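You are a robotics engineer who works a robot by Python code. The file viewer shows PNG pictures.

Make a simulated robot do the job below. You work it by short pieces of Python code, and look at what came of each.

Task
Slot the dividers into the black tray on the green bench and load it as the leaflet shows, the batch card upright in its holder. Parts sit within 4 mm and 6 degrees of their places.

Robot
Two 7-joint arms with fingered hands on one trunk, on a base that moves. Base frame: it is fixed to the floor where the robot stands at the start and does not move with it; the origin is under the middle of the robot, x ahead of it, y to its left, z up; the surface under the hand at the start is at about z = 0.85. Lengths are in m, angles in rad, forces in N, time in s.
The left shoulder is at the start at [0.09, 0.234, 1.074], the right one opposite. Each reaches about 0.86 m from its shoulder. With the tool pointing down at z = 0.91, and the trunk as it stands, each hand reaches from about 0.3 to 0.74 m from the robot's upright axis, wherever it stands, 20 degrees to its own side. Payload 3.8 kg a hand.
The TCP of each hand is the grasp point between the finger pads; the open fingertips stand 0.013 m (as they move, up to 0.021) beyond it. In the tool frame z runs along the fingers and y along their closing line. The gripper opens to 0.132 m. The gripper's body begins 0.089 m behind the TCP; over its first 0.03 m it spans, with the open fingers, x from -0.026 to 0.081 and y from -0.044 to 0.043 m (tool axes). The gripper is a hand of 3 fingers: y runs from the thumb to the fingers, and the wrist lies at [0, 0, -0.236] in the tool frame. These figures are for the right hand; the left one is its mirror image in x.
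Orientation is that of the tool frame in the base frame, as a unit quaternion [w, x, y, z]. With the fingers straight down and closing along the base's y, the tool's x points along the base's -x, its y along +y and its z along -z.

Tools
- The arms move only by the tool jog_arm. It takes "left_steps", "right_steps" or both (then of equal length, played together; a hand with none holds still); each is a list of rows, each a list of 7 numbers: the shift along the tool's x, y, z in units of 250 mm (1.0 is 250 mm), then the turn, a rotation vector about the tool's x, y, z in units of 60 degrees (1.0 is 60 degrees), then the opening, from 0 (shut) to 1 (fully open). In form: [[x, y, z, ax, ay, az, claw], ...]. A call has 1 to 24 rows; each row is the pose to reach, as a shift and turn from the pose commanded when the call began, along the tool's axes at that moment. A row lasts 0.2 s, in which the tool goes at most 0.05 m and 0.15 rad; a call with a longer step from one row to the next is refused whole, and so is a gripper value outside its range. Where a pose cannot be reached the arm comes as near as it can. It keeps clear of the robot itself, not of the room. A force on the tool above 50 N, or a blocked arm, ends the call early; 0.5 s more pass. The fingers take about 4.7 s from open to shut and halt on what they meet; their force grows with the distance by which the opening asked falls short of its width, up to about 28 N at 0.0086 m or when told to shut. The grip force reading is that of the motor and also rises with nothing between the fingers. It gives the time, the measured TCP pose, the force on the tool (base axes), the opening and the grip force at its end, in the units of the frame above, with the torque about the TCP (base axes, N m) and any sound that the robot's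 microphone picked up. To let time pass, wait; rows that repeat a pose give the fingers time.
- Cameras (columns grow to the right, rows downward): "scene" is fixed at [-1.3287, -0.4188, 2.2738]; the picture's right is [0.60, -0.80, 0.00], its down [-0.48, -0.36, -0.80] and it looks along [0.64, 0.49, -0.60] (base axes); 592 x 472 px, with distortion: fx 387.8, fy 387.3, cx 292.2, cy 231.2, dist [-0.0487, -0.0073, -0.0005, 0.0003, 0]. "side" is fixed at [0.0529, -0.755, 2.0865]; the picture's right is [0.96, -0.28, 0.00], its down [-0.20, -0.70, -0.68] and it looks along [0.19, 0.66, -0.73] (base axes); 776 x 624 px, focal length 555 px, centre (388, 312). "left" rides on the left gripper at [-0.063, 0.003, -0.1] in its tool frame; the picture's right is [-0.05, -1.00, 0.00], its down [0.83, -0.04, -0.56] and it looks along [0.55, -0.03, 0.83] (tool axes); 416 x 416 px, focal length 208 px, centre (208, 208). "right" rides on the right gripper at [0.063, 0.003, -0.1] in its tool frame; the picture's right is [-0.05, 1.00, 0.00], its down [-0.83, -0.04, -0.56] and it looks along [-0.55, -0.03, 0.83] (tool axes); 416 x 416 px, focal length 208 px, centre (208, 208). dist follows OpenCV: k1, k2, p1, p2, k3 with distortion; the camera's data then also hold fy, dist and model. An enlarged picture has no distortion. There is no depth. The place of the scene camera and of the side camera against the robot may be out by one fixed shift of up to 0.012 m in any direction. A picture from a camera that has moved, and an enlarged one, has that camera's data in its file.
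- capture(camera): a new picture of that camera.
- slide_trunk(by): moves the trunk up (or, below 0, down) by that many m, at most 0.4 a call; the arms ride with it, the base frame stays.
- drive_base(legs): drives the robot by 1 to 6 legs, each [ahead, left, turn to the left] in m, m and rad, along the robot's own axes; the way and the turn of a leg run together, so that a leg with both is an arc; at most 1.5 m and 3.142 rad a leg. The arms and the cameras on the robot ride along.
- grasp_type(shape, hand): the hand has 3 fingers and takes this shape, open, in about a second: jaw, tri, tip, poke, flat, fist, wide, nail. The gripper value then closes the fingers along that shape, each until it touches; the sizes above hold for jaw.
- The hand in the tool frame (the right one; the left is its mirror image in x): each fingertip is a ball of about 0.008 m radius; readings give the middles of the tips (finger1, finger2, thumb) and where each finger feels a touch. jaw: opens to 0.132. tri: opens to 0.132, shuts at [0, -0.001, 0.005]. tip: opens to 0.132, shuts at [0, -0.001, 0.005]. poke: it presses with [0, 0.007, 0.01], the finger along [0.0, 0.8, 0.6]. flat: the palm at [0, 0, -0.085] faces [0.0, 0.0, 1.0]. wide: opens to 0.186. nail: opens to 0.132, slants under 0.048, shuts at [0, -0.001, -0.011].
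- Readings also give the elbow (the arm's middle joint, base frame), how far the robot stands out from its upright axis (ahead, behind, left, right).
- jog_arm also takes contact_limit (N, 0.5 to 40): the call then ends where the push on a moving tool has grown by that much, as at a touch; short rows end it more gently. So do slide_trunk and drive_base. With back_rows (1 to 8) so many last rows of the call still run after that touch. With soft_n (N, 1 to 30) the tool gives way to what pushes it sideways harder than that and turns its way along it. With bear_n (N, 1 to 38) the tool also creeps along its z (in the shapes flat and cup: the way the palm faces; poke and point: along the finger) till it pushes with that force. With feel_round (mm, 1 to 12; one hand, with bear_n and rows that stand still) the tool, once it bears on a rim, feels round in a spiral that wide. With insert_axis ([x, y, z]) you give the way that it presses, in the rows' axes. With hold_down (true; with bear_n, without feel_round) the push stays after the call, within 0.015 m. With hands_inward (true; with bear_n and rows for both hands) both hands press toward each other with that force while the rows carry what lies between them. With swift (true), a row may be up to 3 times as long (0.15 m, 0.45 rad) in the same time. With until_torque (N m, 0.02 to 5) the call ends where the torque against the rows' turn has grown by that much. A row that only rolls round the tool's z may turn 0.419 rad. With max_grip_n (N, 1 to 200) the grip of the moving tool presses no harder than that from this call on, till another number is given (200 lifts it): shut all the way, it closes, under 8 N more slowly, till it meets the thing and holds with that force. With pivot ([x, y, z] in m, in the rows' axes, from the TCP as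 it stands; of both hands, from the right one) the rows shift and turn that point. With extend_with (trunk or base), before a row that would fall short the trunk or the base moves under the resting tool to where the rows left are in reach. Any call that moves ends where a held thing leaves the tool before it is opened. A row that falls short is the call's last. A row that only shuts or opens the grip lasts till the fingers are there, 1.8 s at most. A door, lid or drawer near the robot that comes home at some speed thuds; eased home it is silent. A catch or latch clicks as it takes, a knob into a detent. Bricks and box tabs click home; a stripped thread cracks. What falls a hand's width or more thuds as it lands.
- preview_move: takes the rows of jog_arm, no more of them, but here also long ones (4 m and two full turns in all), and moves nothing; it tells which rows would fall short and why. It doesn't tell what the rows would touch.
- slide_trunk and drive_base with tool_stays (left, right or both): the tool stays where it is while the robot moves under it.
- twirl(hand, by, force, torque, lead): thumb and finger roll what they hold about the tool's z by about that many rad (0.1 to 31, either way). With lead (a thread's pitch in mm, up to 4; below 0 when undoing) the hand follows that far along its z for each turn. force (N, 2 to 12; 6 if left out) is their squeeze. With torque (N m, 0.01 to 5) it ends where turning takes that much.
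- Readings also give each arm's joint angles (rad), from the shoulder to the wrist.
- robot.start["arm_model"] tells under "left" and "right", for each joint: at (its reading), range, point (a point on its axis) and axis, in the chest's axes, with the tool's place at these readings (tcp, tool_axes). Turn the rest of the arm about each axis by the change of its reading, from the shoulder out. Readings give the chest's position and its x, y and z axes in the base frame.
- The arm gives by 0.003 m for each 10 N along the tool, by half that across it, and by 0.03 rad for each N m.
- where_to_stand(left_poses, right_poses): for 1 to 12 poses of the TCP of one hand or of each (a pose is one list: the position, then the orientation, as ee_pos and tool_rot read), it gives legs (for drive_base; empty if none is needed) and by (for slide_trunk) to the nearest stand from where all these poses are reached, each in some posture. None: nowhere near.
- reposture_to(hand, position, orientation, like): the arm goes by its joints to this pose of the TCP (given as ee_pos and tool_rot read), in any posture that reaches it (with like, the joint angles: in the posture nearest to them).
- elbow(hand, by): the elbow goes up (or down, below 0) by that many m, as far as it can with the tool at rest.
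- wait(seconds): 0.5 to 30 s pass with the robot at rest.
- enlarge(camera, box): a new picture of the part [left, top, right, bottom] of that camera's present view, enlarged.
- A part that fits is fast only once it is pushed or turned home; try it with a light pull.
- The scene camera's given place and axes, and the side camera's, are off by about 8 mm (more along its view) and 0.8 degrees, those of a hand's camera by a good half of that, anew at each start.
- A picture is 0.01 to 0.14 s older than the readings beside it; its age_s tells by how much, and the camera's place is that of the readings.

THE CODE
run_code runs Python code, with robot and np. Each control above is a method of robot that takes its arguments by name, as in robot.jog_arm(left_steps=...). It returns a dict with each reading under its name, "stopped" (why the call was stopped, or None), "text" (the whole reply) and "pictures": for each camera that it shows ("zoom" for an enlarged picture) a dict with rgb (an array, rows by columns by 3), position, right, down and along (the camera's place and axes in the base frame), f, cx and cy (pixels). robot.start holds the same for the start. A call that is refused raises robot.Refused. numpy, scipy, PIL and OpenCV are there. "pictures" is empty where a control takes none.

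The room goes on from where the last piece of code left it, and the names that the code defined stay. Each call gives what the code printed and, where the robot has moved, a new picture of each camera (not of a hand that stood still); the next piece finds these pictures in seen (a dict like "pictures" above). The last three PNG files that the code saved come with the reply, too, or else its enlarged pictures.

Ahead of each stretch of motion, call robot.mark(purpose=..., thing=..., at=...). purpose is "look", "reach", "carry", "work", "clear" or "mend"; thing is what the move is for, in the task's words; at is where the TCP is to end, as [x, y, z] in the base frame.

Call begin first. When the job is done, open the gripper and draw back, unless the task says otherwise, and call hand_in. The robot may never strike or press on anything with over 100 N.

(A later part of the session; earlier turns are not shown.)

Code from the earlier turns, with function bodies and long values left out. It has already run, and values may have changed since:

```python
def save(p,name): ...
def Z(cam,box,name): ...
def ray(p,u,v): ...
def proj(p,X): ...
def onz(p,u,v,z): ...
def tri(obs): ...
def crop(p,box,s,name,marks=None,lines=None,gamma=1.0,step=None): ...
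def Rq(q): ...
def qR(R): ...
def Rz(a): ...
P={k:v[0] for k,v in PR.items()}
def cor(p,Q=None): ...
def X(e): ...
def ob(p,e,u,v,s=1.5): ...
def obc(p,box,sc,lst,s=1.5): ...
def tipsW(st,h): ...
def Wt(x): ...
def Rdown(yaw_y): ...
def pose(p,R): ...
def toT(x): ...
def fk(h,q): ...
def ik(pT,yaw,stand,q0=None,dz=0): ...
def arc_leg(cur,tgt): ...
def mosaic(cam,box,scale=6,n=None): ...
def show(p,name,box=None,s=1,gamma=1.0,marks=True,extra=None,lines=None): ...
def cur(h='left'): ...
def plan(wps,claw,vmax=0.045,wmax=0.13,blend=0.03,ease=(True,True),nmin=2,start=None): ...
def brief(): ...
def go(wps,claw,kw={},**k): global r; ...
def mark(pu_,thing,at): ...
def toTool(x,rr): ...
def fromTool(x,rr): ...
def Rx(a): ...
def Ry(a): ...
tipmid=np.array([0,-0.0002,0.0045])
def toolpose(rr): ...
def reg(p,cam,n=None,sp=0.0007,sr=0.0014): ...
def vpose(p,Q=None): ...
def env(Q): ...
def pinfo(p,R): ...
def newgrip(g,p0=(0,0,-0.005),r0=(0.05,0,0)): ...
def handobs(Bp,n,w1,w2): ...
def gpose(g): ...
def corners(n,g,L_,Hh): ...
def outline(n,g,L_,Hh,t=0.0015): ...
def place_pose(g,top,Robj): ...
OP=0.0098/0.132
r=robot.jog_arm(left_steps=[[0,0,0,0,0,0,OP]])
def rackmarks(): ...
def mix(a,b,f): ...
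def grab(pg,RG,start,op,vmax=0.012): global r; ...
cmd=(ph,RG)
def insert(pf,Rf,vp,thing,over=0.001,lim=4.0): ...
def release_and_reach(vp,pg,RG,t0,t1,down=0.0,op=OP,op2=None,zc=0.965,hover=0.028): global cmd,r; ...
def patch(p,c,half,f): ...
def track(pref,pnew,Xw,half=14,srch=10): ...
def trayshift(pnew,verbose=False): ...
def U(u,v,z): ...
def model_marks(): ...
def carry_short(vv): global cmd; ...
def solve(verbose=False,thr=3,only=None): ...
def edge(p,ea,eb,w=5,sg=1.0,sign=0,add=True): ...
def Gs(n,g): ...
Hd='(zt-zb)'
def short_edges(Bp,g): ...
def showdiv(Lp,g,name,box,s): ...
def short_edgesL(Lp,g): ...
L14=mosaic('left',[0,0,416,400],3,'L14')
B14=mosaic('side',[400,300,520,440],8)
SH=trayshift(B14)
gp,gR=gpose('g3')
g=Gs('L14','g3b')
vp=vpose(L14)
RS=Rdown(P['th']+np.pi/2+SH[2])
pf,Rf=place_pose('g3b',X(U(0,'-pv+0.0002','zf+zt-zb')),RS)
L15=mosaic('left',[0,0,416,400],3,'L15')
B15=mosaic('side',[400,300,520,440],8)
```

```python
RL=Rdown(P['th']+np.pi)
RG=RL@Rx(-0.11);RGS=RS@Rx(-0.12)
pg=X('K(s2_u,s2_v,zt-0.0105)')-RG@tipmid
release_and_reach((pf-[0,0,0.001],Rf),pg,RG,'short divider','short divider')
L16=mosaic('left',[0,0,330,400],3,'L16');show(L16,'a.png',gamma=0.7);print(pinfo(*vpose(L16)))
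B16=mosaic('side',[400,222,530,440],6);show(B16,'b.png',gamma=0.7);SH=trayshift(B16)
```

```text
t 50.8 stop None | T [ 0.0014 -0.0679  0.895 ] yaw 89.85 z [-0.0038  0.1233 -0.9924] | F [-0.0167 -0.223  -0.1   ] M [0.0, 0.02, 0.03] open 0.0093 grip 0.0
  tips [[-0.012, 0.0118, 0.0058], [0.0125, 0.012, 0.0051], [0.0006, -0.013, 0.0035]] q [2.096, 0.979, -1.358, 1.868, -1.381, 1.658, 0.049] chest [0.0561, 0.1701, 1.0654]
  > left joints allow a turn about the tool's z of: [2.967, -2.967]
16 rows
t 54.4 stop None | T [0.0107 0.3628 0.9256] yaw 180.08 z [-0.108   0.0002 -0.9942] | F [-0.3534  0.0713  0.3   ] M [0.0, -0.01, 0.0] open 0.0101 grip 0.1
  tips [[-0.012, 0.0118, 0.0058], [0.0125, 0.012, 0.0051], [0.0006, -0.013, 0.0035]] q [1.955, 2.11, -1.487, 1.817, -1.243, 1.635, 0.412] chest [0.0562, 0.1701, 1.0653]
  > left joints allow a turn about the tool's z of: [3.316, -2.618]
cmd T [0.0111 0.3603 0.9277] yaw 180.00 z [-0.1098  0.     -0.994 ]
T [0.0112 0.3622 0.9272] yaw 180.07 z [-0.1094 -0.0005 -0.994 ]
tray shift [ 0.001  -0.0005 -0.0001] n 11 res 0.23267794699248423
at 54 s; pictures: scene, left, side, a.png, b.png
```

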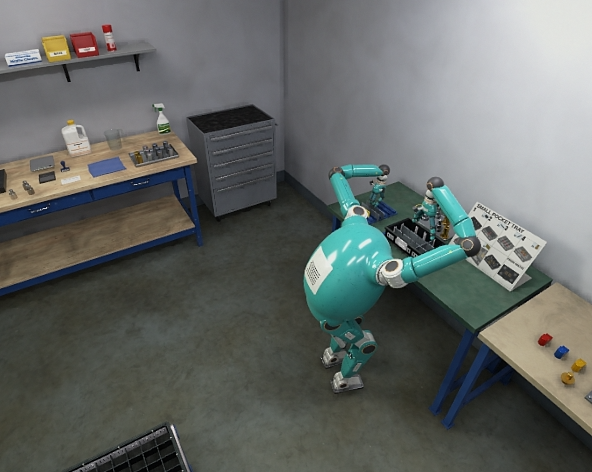

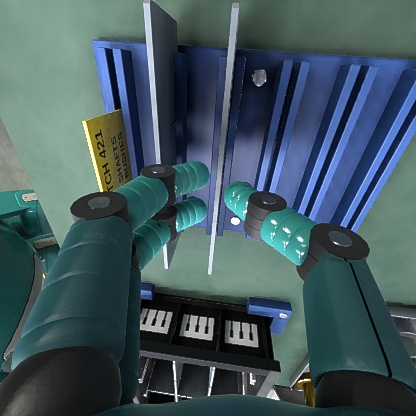

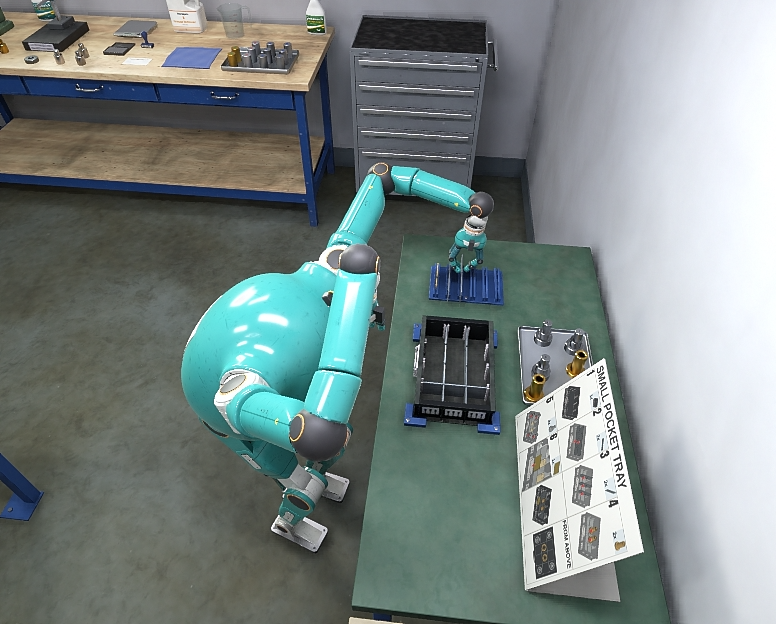

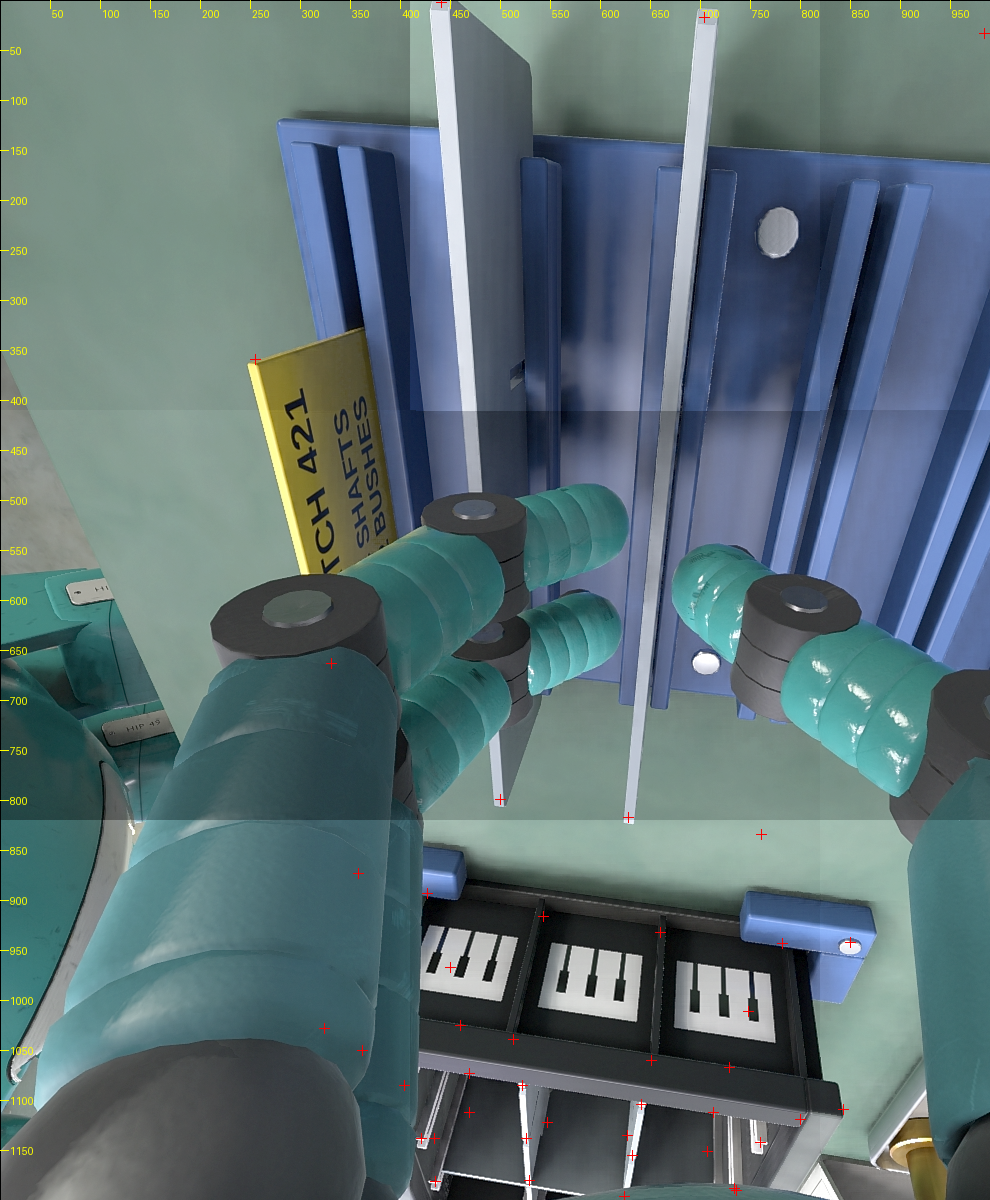

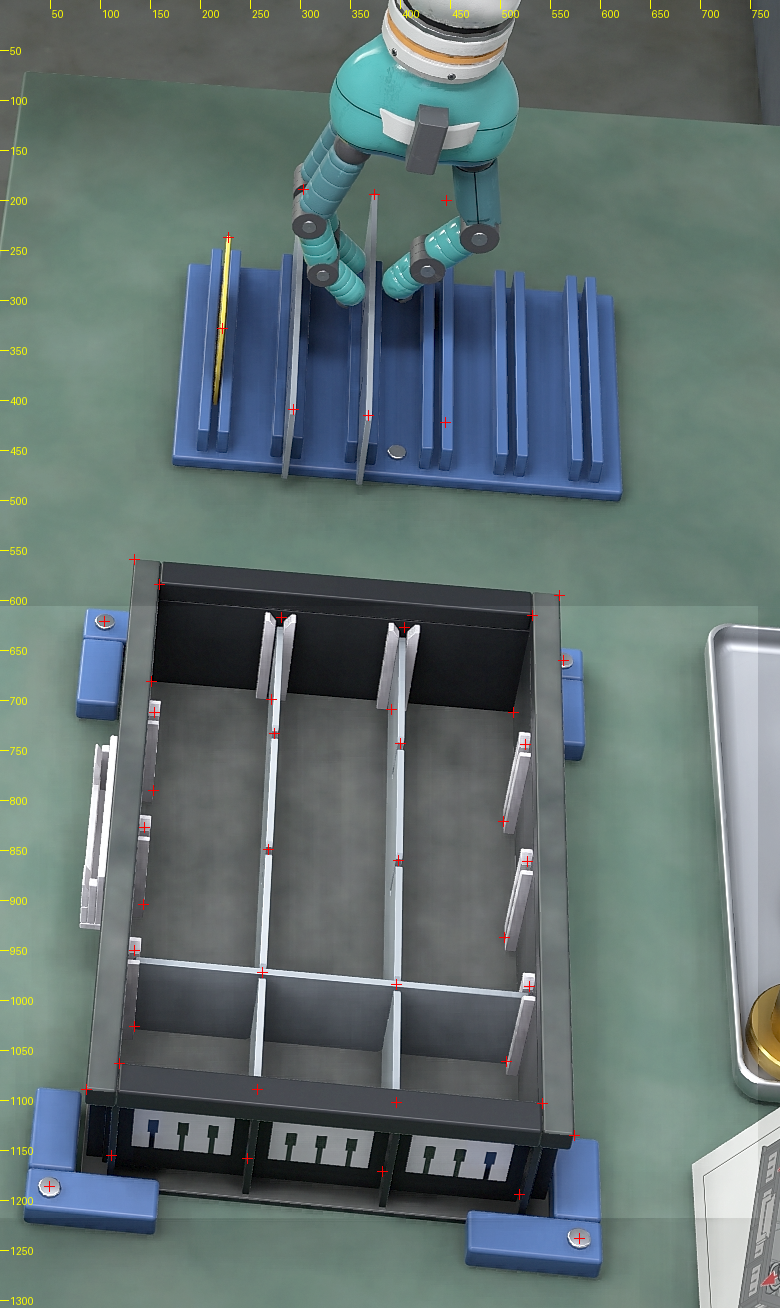

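```python
obc(L16,(0,0),1,[('K(s2_u,s2_v-Ls+ch,zt)',628.5,823),('K(s1_u,s1_v-Ls+ch,zt)',499,805),('K(s2_u,s2_v+Ls-ch,zt)',706,23),('K(s1_u,s1_v+Ls-ch,zt)',439.5,9),('K(c_u,c_v+Lc,zc)',253,364),('T(su,sv,zs)',849.5,946.5),(U('Bw','A','zr'),840,1115)])
handobs(B16,'L16',(451.5,76.5),(394,52.5))
solve(only=['L16'])
vp=vpose(L16);print('vision',pinfo(*vp))
print('aim',pinfo(pg,RG))
mark('reach','short divider',pg)
grab(pg,RG,mix(cmd,vp,0.4),OP)
assert r['left_finger_force']>20 and r['stopped'] is None and np.linalg.norm(r['left_contact_force'])<4
carry_short(0)
L17=mosaic('left',[0,0,416,340],3.5,'L17');show(L17,'a.png',gamma=0.7)
B17=mosaic('side',[400,300,520,440],9);show(B17,'b.png',gamma=0.7)
```

```text
rms 0.65
vision T [0.0112 0.363  0.926 ] yaw 180.16 z [-0.1092  0.0003 -0.994 ]
aim T [0.0111 0.3603 0.8997] yaw 180.00 z [-0.1098  0.     -0.994 ]
t 56.6 stop None | T [0.0109 0.3587 0.899 ] yaw 179.98 z [-0.108   0.0003 -0.9941] | F [ 0.1138 -0.2776  0.1   ] M [-0.01, -0.01, 0.0] open 0.0 grip 27.7
  tips [[-0.0117, 0.0072, 0.005], [0.0118, 0.0071, 0.0055], [0.0001, -0.0084, 0.0037]] q [1.911, 2.103, -1.527, 1.847, -1.257, 1.545, 0.419] chest [0.0562, 0.1701, 1.0653]
  > left joints allow a turn about the tool's z of: [3.316, -2.618]
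every row is in reach
left fingertips at the last pose, as now bent (base frame): [[0.495, 0.061, 0.971], [0.473, 0.071, 0.971], [0.478, 0.052, 0.971]]
18 rows
t 60.7 stop None | T [-0.0004  0.0001  0.9757] yaw 89.74 z [-0.0037  0.1132 -0.9936] | F [ 0.1304 -0.0546  0.    ] M [0.03, 0.01, -0.01] open 0.0005 grip 28.0
  tips [[-0.0125, 0.0069, 0.0038], [0.0118, 0.0071, 0.0055], [-0.0001, -0.0066, 0.0022]] q [2.164, 1.199, -1.232, 1.946, -1.236, 1.805, -0.038] chest [0.0562, 0.1702, 1.0652]
  > left joints allow a turn about the tool's z of: [2.967, -3.142]
cmd T [ 0.001  -0.0005  0.976 ] yaw 89.99 z [ 0.      0.1197 -0.9928]
at 61 s; pictures: scene, left, side, a.png, b.png
```

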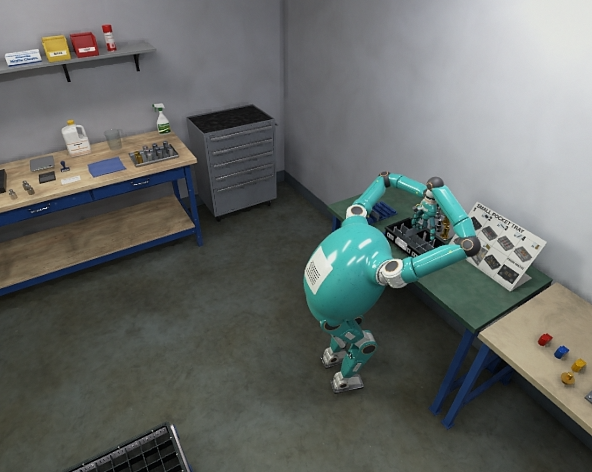

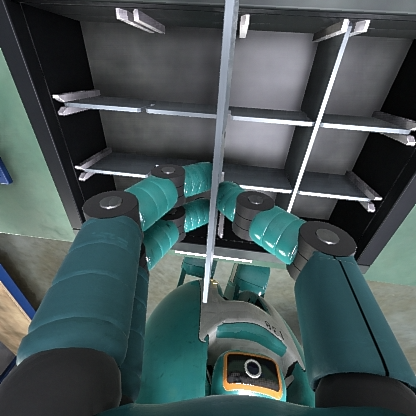

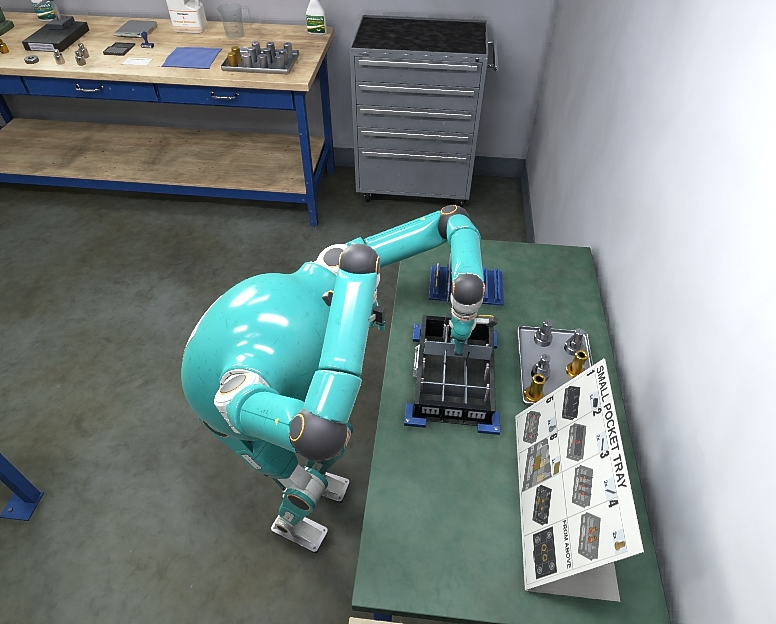

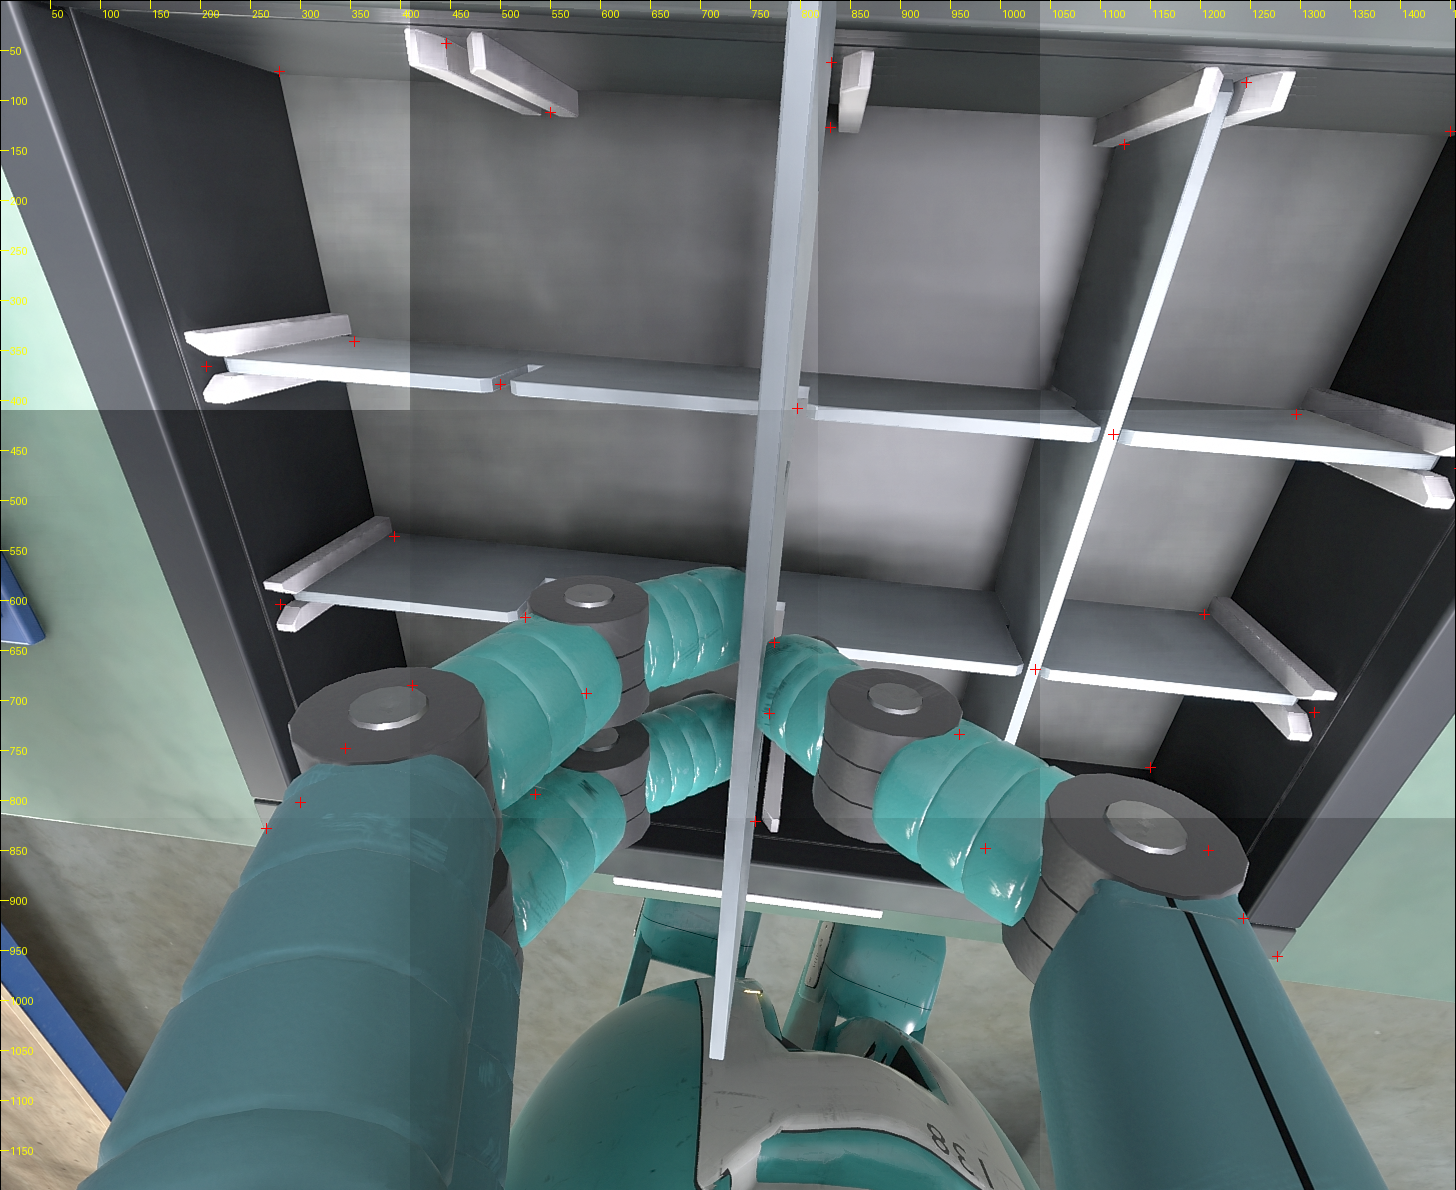

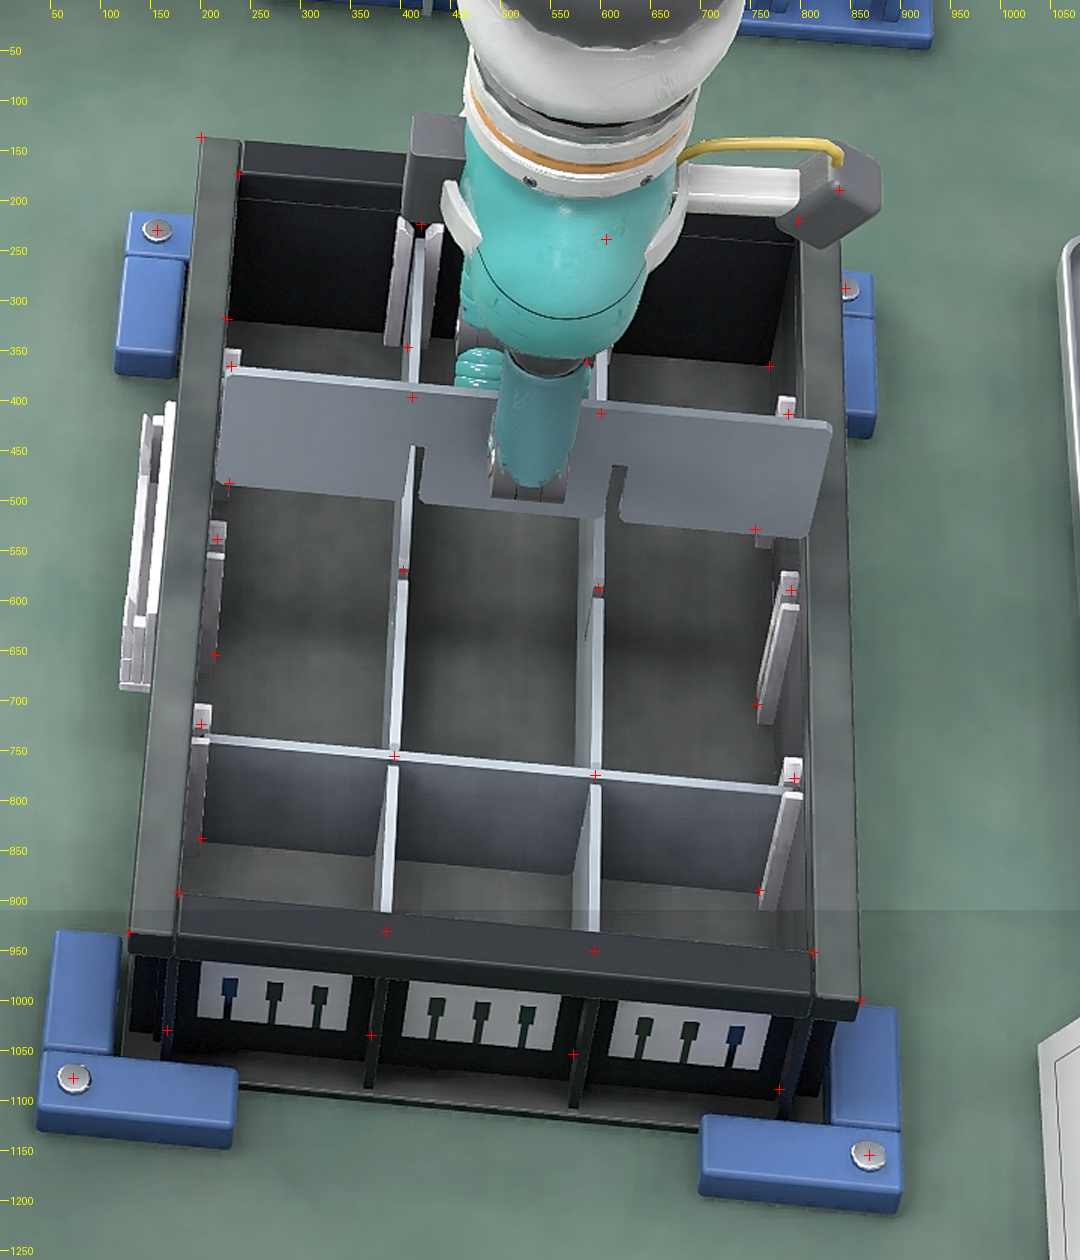

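```python
newgrip('g4',(0,0.0015,-0.008),(0.13,0,0));g=Gs('L17','g4')
obc(L17,(0,0),1,[(g('Ls-ch',0,0),716.5,1059),(U('bi','ai','zf'),280,74),(U('bi','-ai','zf'),1450,135),(U('-bi','-ai','zf'),1150,771),(U('bi-rd','pv','zf'),551,116),(U('bi-rd/2','pv','zrib'),446,49),(U('pu','ai-rd/2','zrib'),206,368),(U('-pu','ai-rd/2','zrib'),280,606),(U('-pu','-ai+rd/2','zrib'),1313,716),(U('pu','dl2b+pv','zf+zt-zb'),499,386),(U('-Bw','-A','zr'),1277,961)])
obc(B17,(0,0),1,[(g('Ls',-.0015,0),225.5,375),(g('-Ls',-.0015,0),834,429),(g('Ls',-.0015,Hd),215.5,485),(g('-Ls',-.0015,Hd),807,539)],2)
solve(False,only=['L17','g4'])
short_edges(B17,g);short_edgesL(L17,g)
solve(True,only=['L17','g4'])
vp=vpose(L17);print(pinfo(*vp));corners('L17','g4','Ls','zt-zb')
RS=Rdown(P['th']+np.pi/2+SH[2])
pf,Rf=place_pose('g4',X(U(0,0.0002,'zf+zt-zb')),RS);print('final',pinfo(pf,Rf),toT(X(U(0,0,0))))
showdiv(L17,g,'a.png',(700,0,900,560),2)
```

```text
rms 0.43
  edge G("L17","g4",Ls,-0.0015,0.004) [0.7 0.5] inl 0.72
  edge G("L17","g4",-Ls,-0.0015,0.004) [-0.7 -0.2] inl 1.0
  edge G("L17","g4",0.08,-0.0015,(zt-zb)) [-0.9 -0.7] inl 1.0
  edge G("L17","g4",-0.08,-0.0015,(zt-zb)) [-0.4 -0.1] inl 1.0
  edge G("L17","g4",0.08,0.0015,0) [-1.  -0.5] inl 1.0
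  edge G("L17","g4",-0.08,0.0015,0) [-0.6 -0.3] inl 1.0
  edge G("L17","g4",-0.078,0.0015,0) [-3.9 -2.3] inl 1.0
  edge G("L17","g4",0.015,0.0015,0) [-0.1  0.5] inl 0.96
  edge G("L17","g4",-0.08,-0.0015,(zt-zb)) [1.  1.9] inl 0.6
rms 0.48
L17_p0=0.0004(0.3); L17_r0=0.0005(1.1); L17_p1=-0.0004(0.3); L17_r1=-0.0011(1.1); L17_p2=-0.0004(0.2); L17_r2=0.0007(0.7); g4_p0=-0.0009(0.2); g4_r0=0.1260(2.5); g4_p1=0.0020(0.1); g4_r1=0.0048(2.8); g4_p2=-0.0082(0.2); g4_r2=-0.0006(1.1)
T [ 0.0001 -0.0002  0.9763] yaw 89.85 z [-0.0034  0.1157 -0.9933]
corner -1 0 [0.0874 0.0008 0.9839]
corner -1 1 [0.087  0.0003 0.9346]
corner 1 0 [-0.0852  0.001   0.9854]
corner 1 1 [-0.0856  0.0005  0.936 ]
final T [ 0.0001 -0.0013  0.8933] yaw 89.98 z [ 0.0049  0.1257 -0.9921] [ 0.001  -0.0005  0.    ]
at 61 s; pictures: a.png
```

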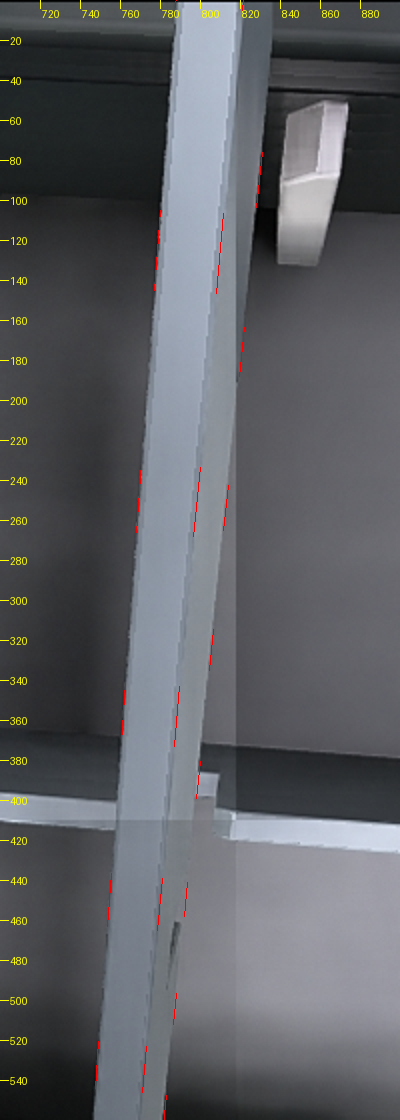

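```python
insert(pf,Rf,(vp[0],mix(cmd,vp,0.4)[1]),'short divider',over=0.0015,lim=7)
L18=mosaic('left',[0,0,416,400],2.5,'L18');show(L18,'a.png',gamma=0.7)
B18=mosaic('side',[400,300,520,440],7);show(B18,'b.png',gamma=0.7)
```

```text
18 rows
t 64.7 stop None | T [-0.0022 -0.0015  0.8927] yaw 89.89 z [ 0.0068  0.1214 -0.9926] | F [-0.4428  1.8719  4.    ] M [0.05, 0.0, 0.06] open 0.0006 grip 27.9
  tips [[-0.0125, 0.0069, 0.0038], [0.0119, 0.0069, 0.0038], [-0.0001, -0.0066, 0.0022]] q [2.032, 1.178, -1.321, 2.03, -1.393, 1.658, 0.003] chest [0.0573, 0.1699, 1.0665]
  > left joints allow a turn about the tool's z of: [2.967, -2.967]
at 65 s; pictures: scene, left, side, a.png, b.png
```

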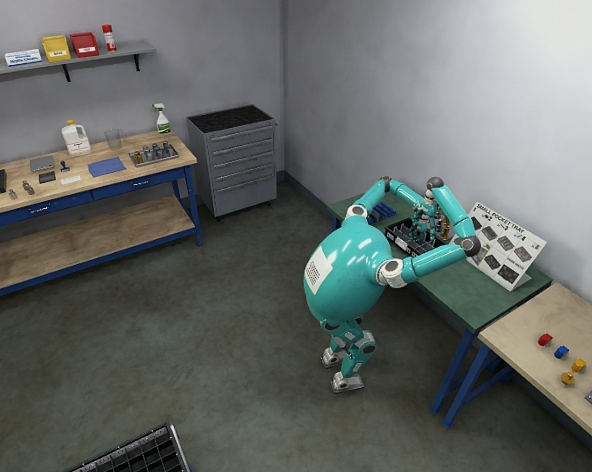

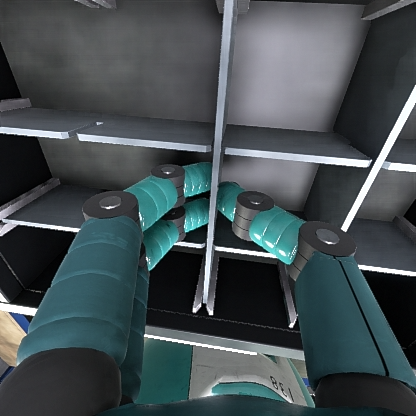

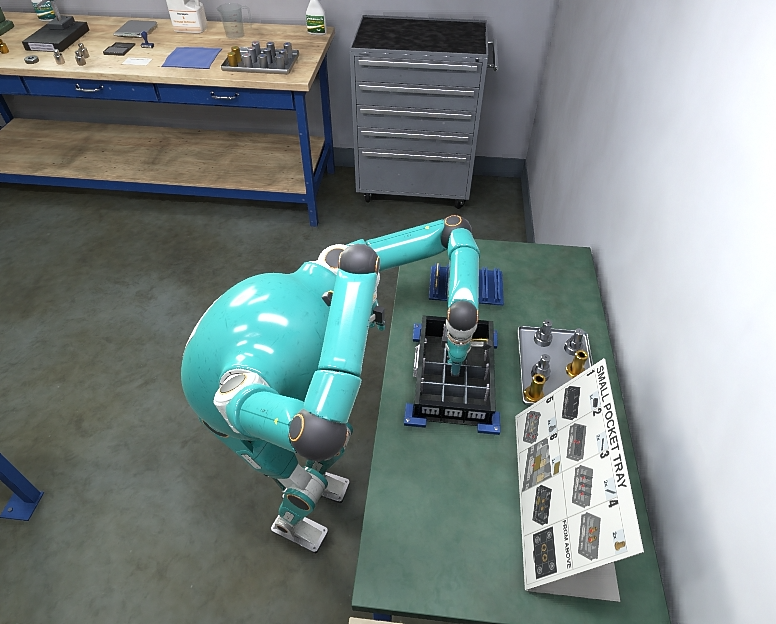

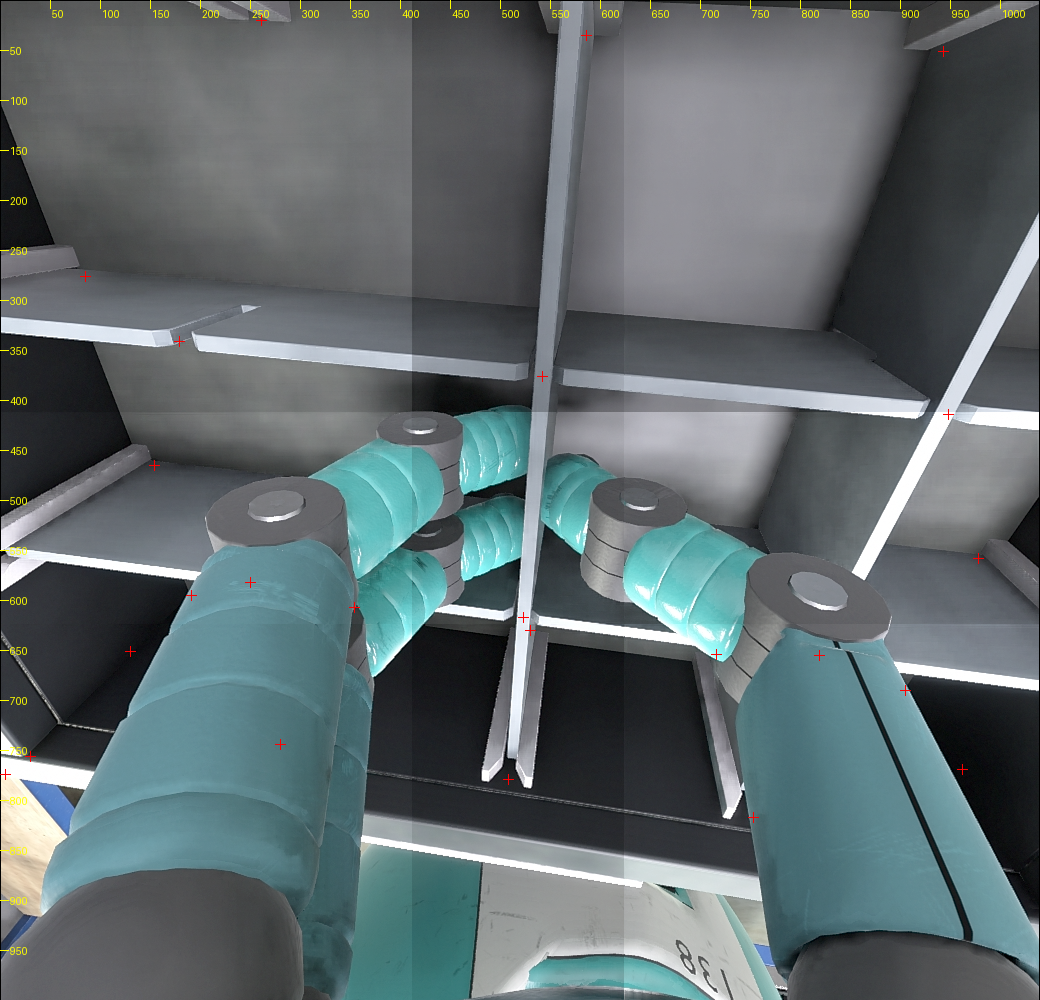

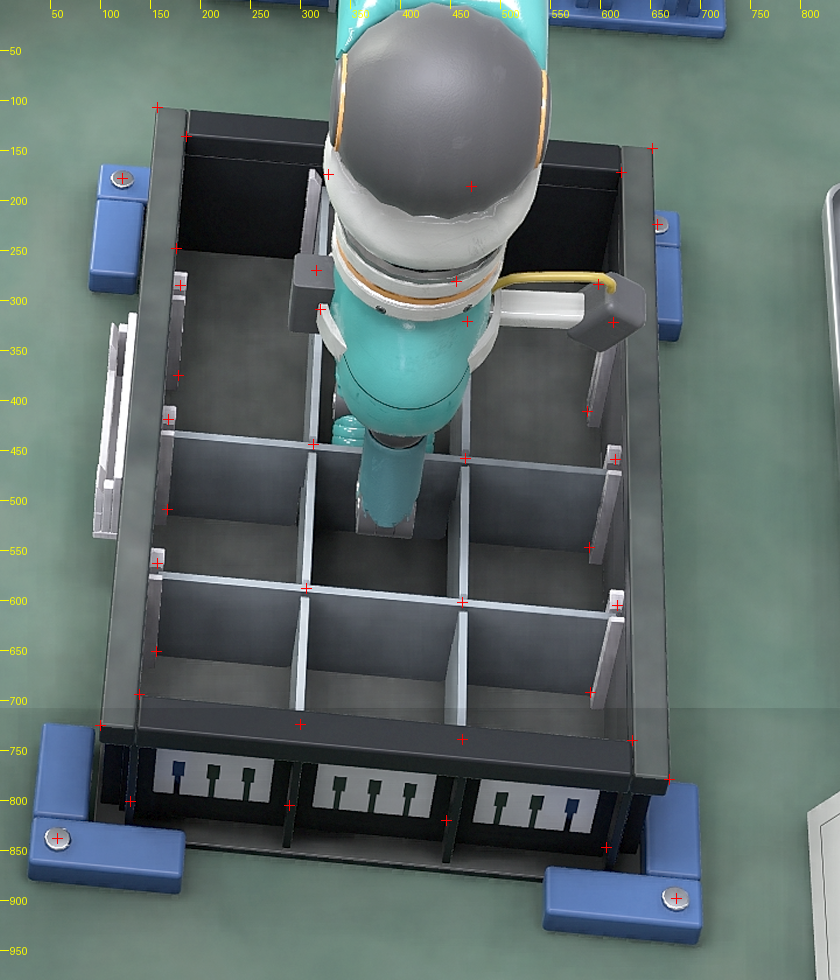

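```python
RG=RL@Rx(-0.12);RGS=RS@Rx(-0.125);OP2=0.008/0.132
pg=X('K(s1_u+0.0005,s1_v,zt-0.010)')-RG@tipmid
release_and_reach((pf-[0,0,0.001],Rf),pg,RG,'short divider','short divider',op=OP2)
L19=mosaic('left',[0,0,330,400],3,'L19');show(L19,'a.png',gamma=0.7);print(pinfo(*vpose(L19)))
B19=mosaic('side',[400,222,530,440],6);show(B19,'b.png',gamma=0.7);SH=trayshift(B19)
```

```text
t 66.4 stop None | T [-0.0022 -0.0015  0.8926] yaw 89.77 z [ 0.0045  0.1229 -0.9924] | F [-0.6811 -0.7114 -0.2   ] M [0.02, -0.04, -0.01] open 0.0076 grip 0.1
  tips [[-0.0119, 0.0107, 0.0051], [0.0115, 0.0117, 0.0047], [0.0008, -0.012, 0.0042]] q [2.032, 1.178, -1.321, 2.03, -1.393, 1.66, 0.003] chest [0.0575, 0.1698, 1.0665]
  > left joints allow a turn about the tool's z of: [2.967, -2.967]
16 rows
t 70.1 stop None | T [-0.0283  0.3601  0.9268] yaw 179.8 z [-0.1196 -0.0061 -0.9928] | F [ 0.1304 -0.0546  0.4   ] M [-0.03, 0.04, 0.01] open 0.0094 grip 0.1
  tips [[-0.0119, 0.0107, 0.0051], [0.0121, 0.012, 0.0048], [0.0001, -0.013, 0.0035]] q [1.943, 2.211, -1.482, 1.943, -1.223, 1.628, 0.428] chest [0.0564, 0.1706, 1.0674]
  > left joints allow a turn about the tool's z of: [3.491, -2.618]
cmd T [-0.0262  0.3605  0.9282] yaw 180.00 z [-0.1197  0.     -0.9928]
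T [-0.025   0.3613  0.9265] yaw 179.82 z [-0.1197 -0.0035 -0.9928]
tray shift [ 0.001  -0.0009 -0.0002] n 10 res 0.20938785515340874
at 70 s; pictures: scene, left, side, a.png, b.png
```

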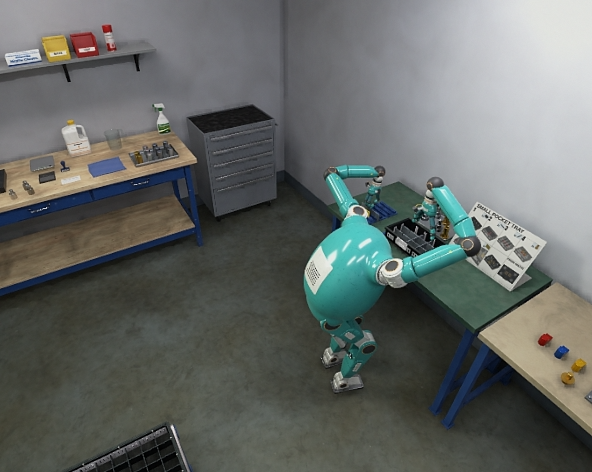

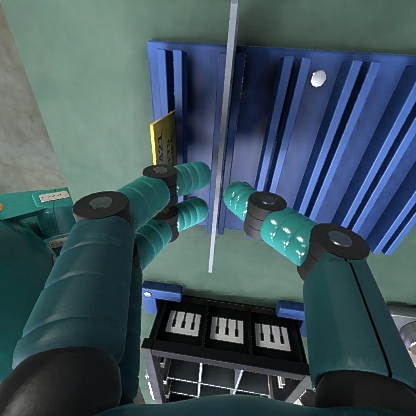

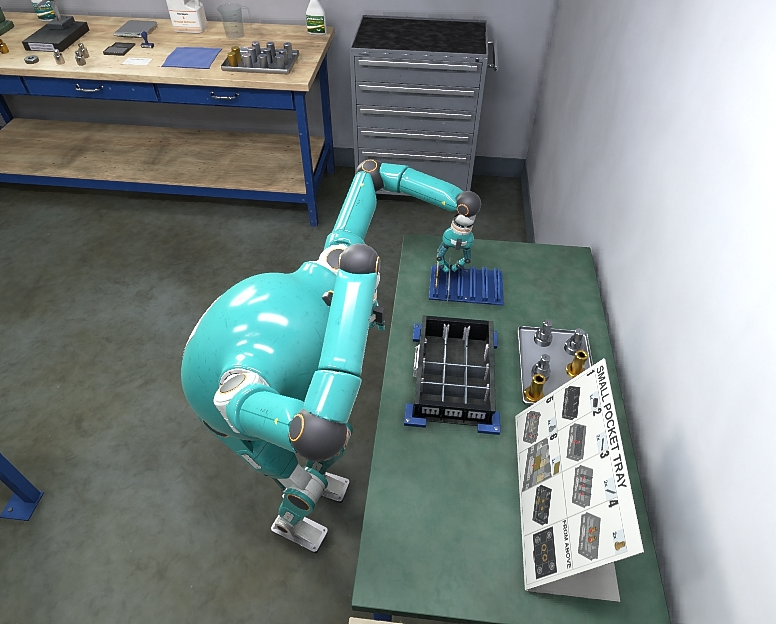

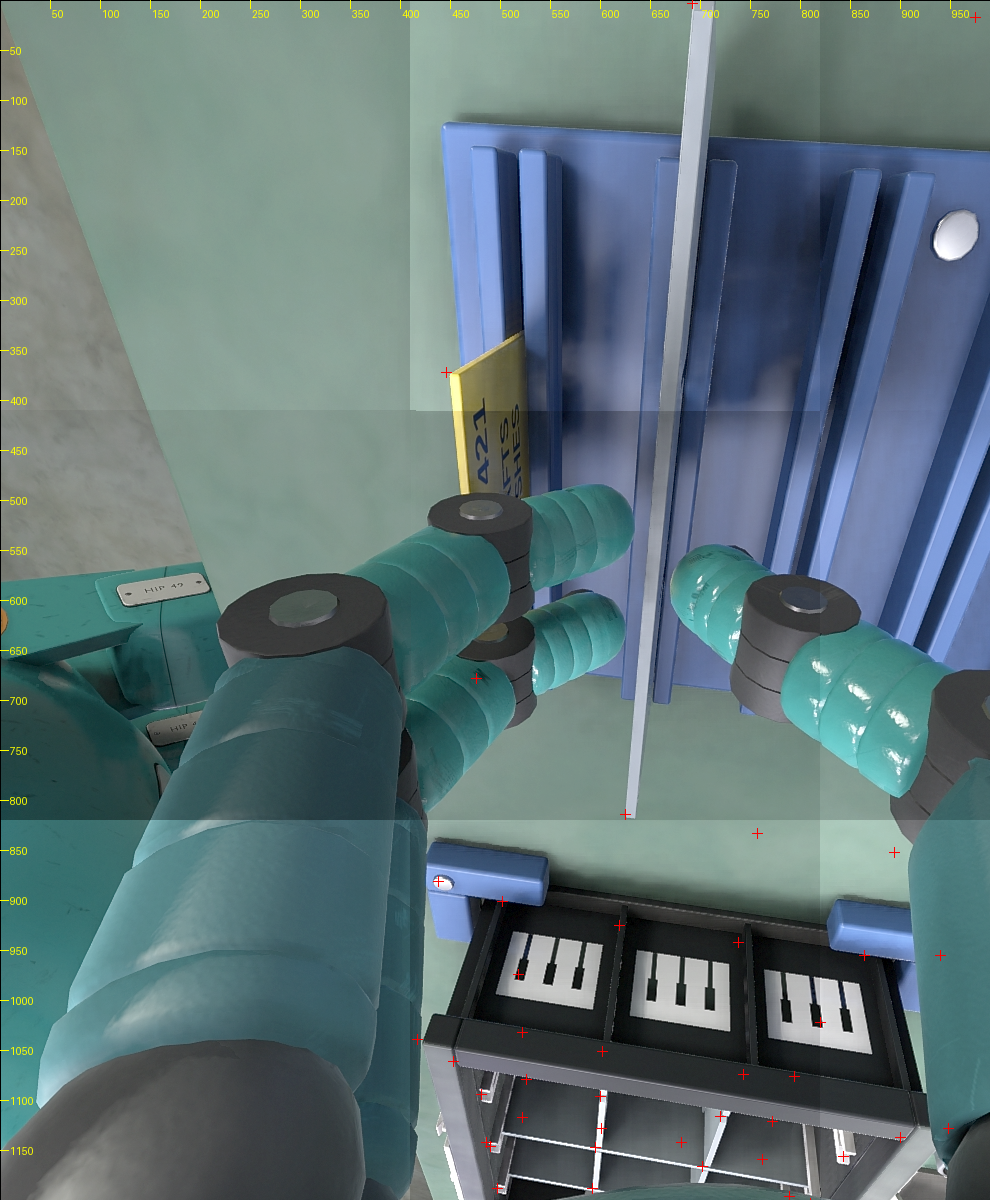

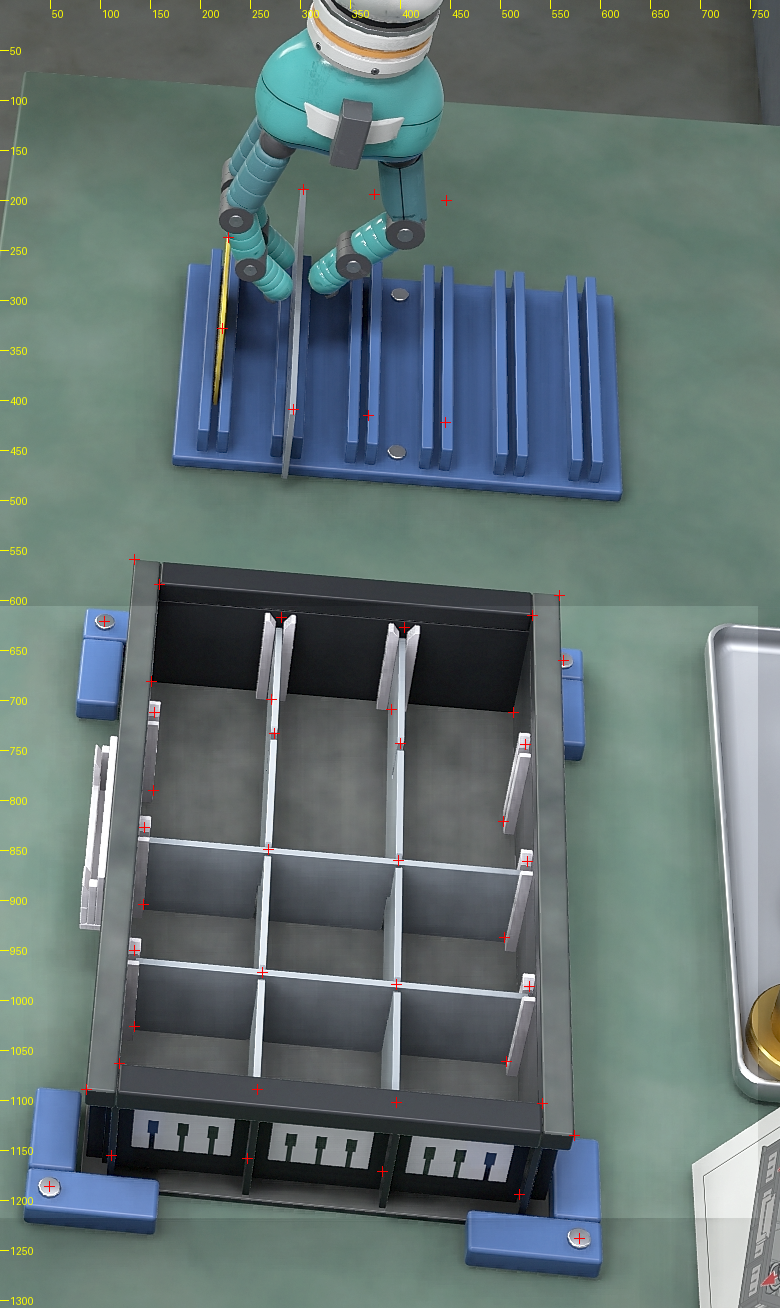

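```python
obc(L19,(0,0),1,[('K(s1_u,s1_v-Ls+ch,zt)',630,818),('K(s1_u,s1_v+Ls-ch,zt)',702,11),('K(c_u,c_v+Lc,zc)',455,374),('T(-su,sv,zs)',443,883),(U('-Bw','A','zr'),424,1041)])
handobs(B19,'L19',(375,71.5),(318.5,47))
solve(only=['L19'])
vp=vpose(L19);print('vision',pinfo(*vp))
print('aim',pinfo(pg,RG))
mark('reach','short divider',pg)
grab(pg,RG,mix(cmd,vp,0.4),OP2)
assert r['left_finger_force']>20 and r['stopped'] is None and np.linalg.norm(r['left_contact_force'])<4
carry_short('pv')
L20=mosaic('left',[0,0,416,340],3.5,'L20');show(L20,'a.png',gamma=0.7)
B20=mosaic('side',[400,255,520,440],9);show(B20,'b.png',gamma=0.7)
```

```text
rms 0.67
vision T [-0.0264  0.3618  0.9266] yaw 179.77 z [-0.12   -0.0028 -0.9928]
aim T [-0.0262  0.3605  0.9002] yaw 180.00 z [-0.1197  0.     -0.9928]
t 72.2 stop None | T [-0.0262  0.3598  0.8994] yaw 179.81 z [-0.119  -0.0017 -0.9929] | F [-0.0758  0.1851  0.3   ] M [0.02, -0.01, -0.03] open 0.0003 grip 27.4
  tips [[-0.0112, 0.0075, 0.0052], [0.0122, 0.0075, 0.0052], [0.0003, -0.0088, 0.0037]] q [1.902, 2.201, -1.531, 1.963, -1.244, 1.536, 0.428] chest [0.0565, 0.1706, 1.0673]
  > left joints allow a turn about the tool's z of: [3.316, -2.618]
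every row is in reach
left fingertips at the last pose, as now bent (base frame): [[0.522, 0.122, 0.971], [0.499, 0.132, 0.971], [0.505, 0.113, 0.97]]
18 rows
t 76.3 stop None | T [0.0001 0.0661 0.9758] yaw 89.97 z [-0.0023  0.1257 -0.9921] | F [ 0.3913 -0.1638  0.3   ] M [0.0, 0.0, 0.01] open 0.0011 grip 28.3
  tips [[-0.0119, 0.0051, 0.0046], [0.0121, 0.0053, 0.0034], [0.0002, -0.0068, 0.0031]] q [2.108, 1.395, -1.199, 2.044, -1.234, 1.82, -0.136] chest [0.056, 0.1703, 1.0646]
  > left joints allow a turn about the tool's z of: [2.793, -3.142]
cmd T [0.001  0.0668 0.976 ] yaw 89.99 z [ 0.      0.1247 -0.9922]
at 76 s; pictures: scene, left, side, a.png, b.png
```

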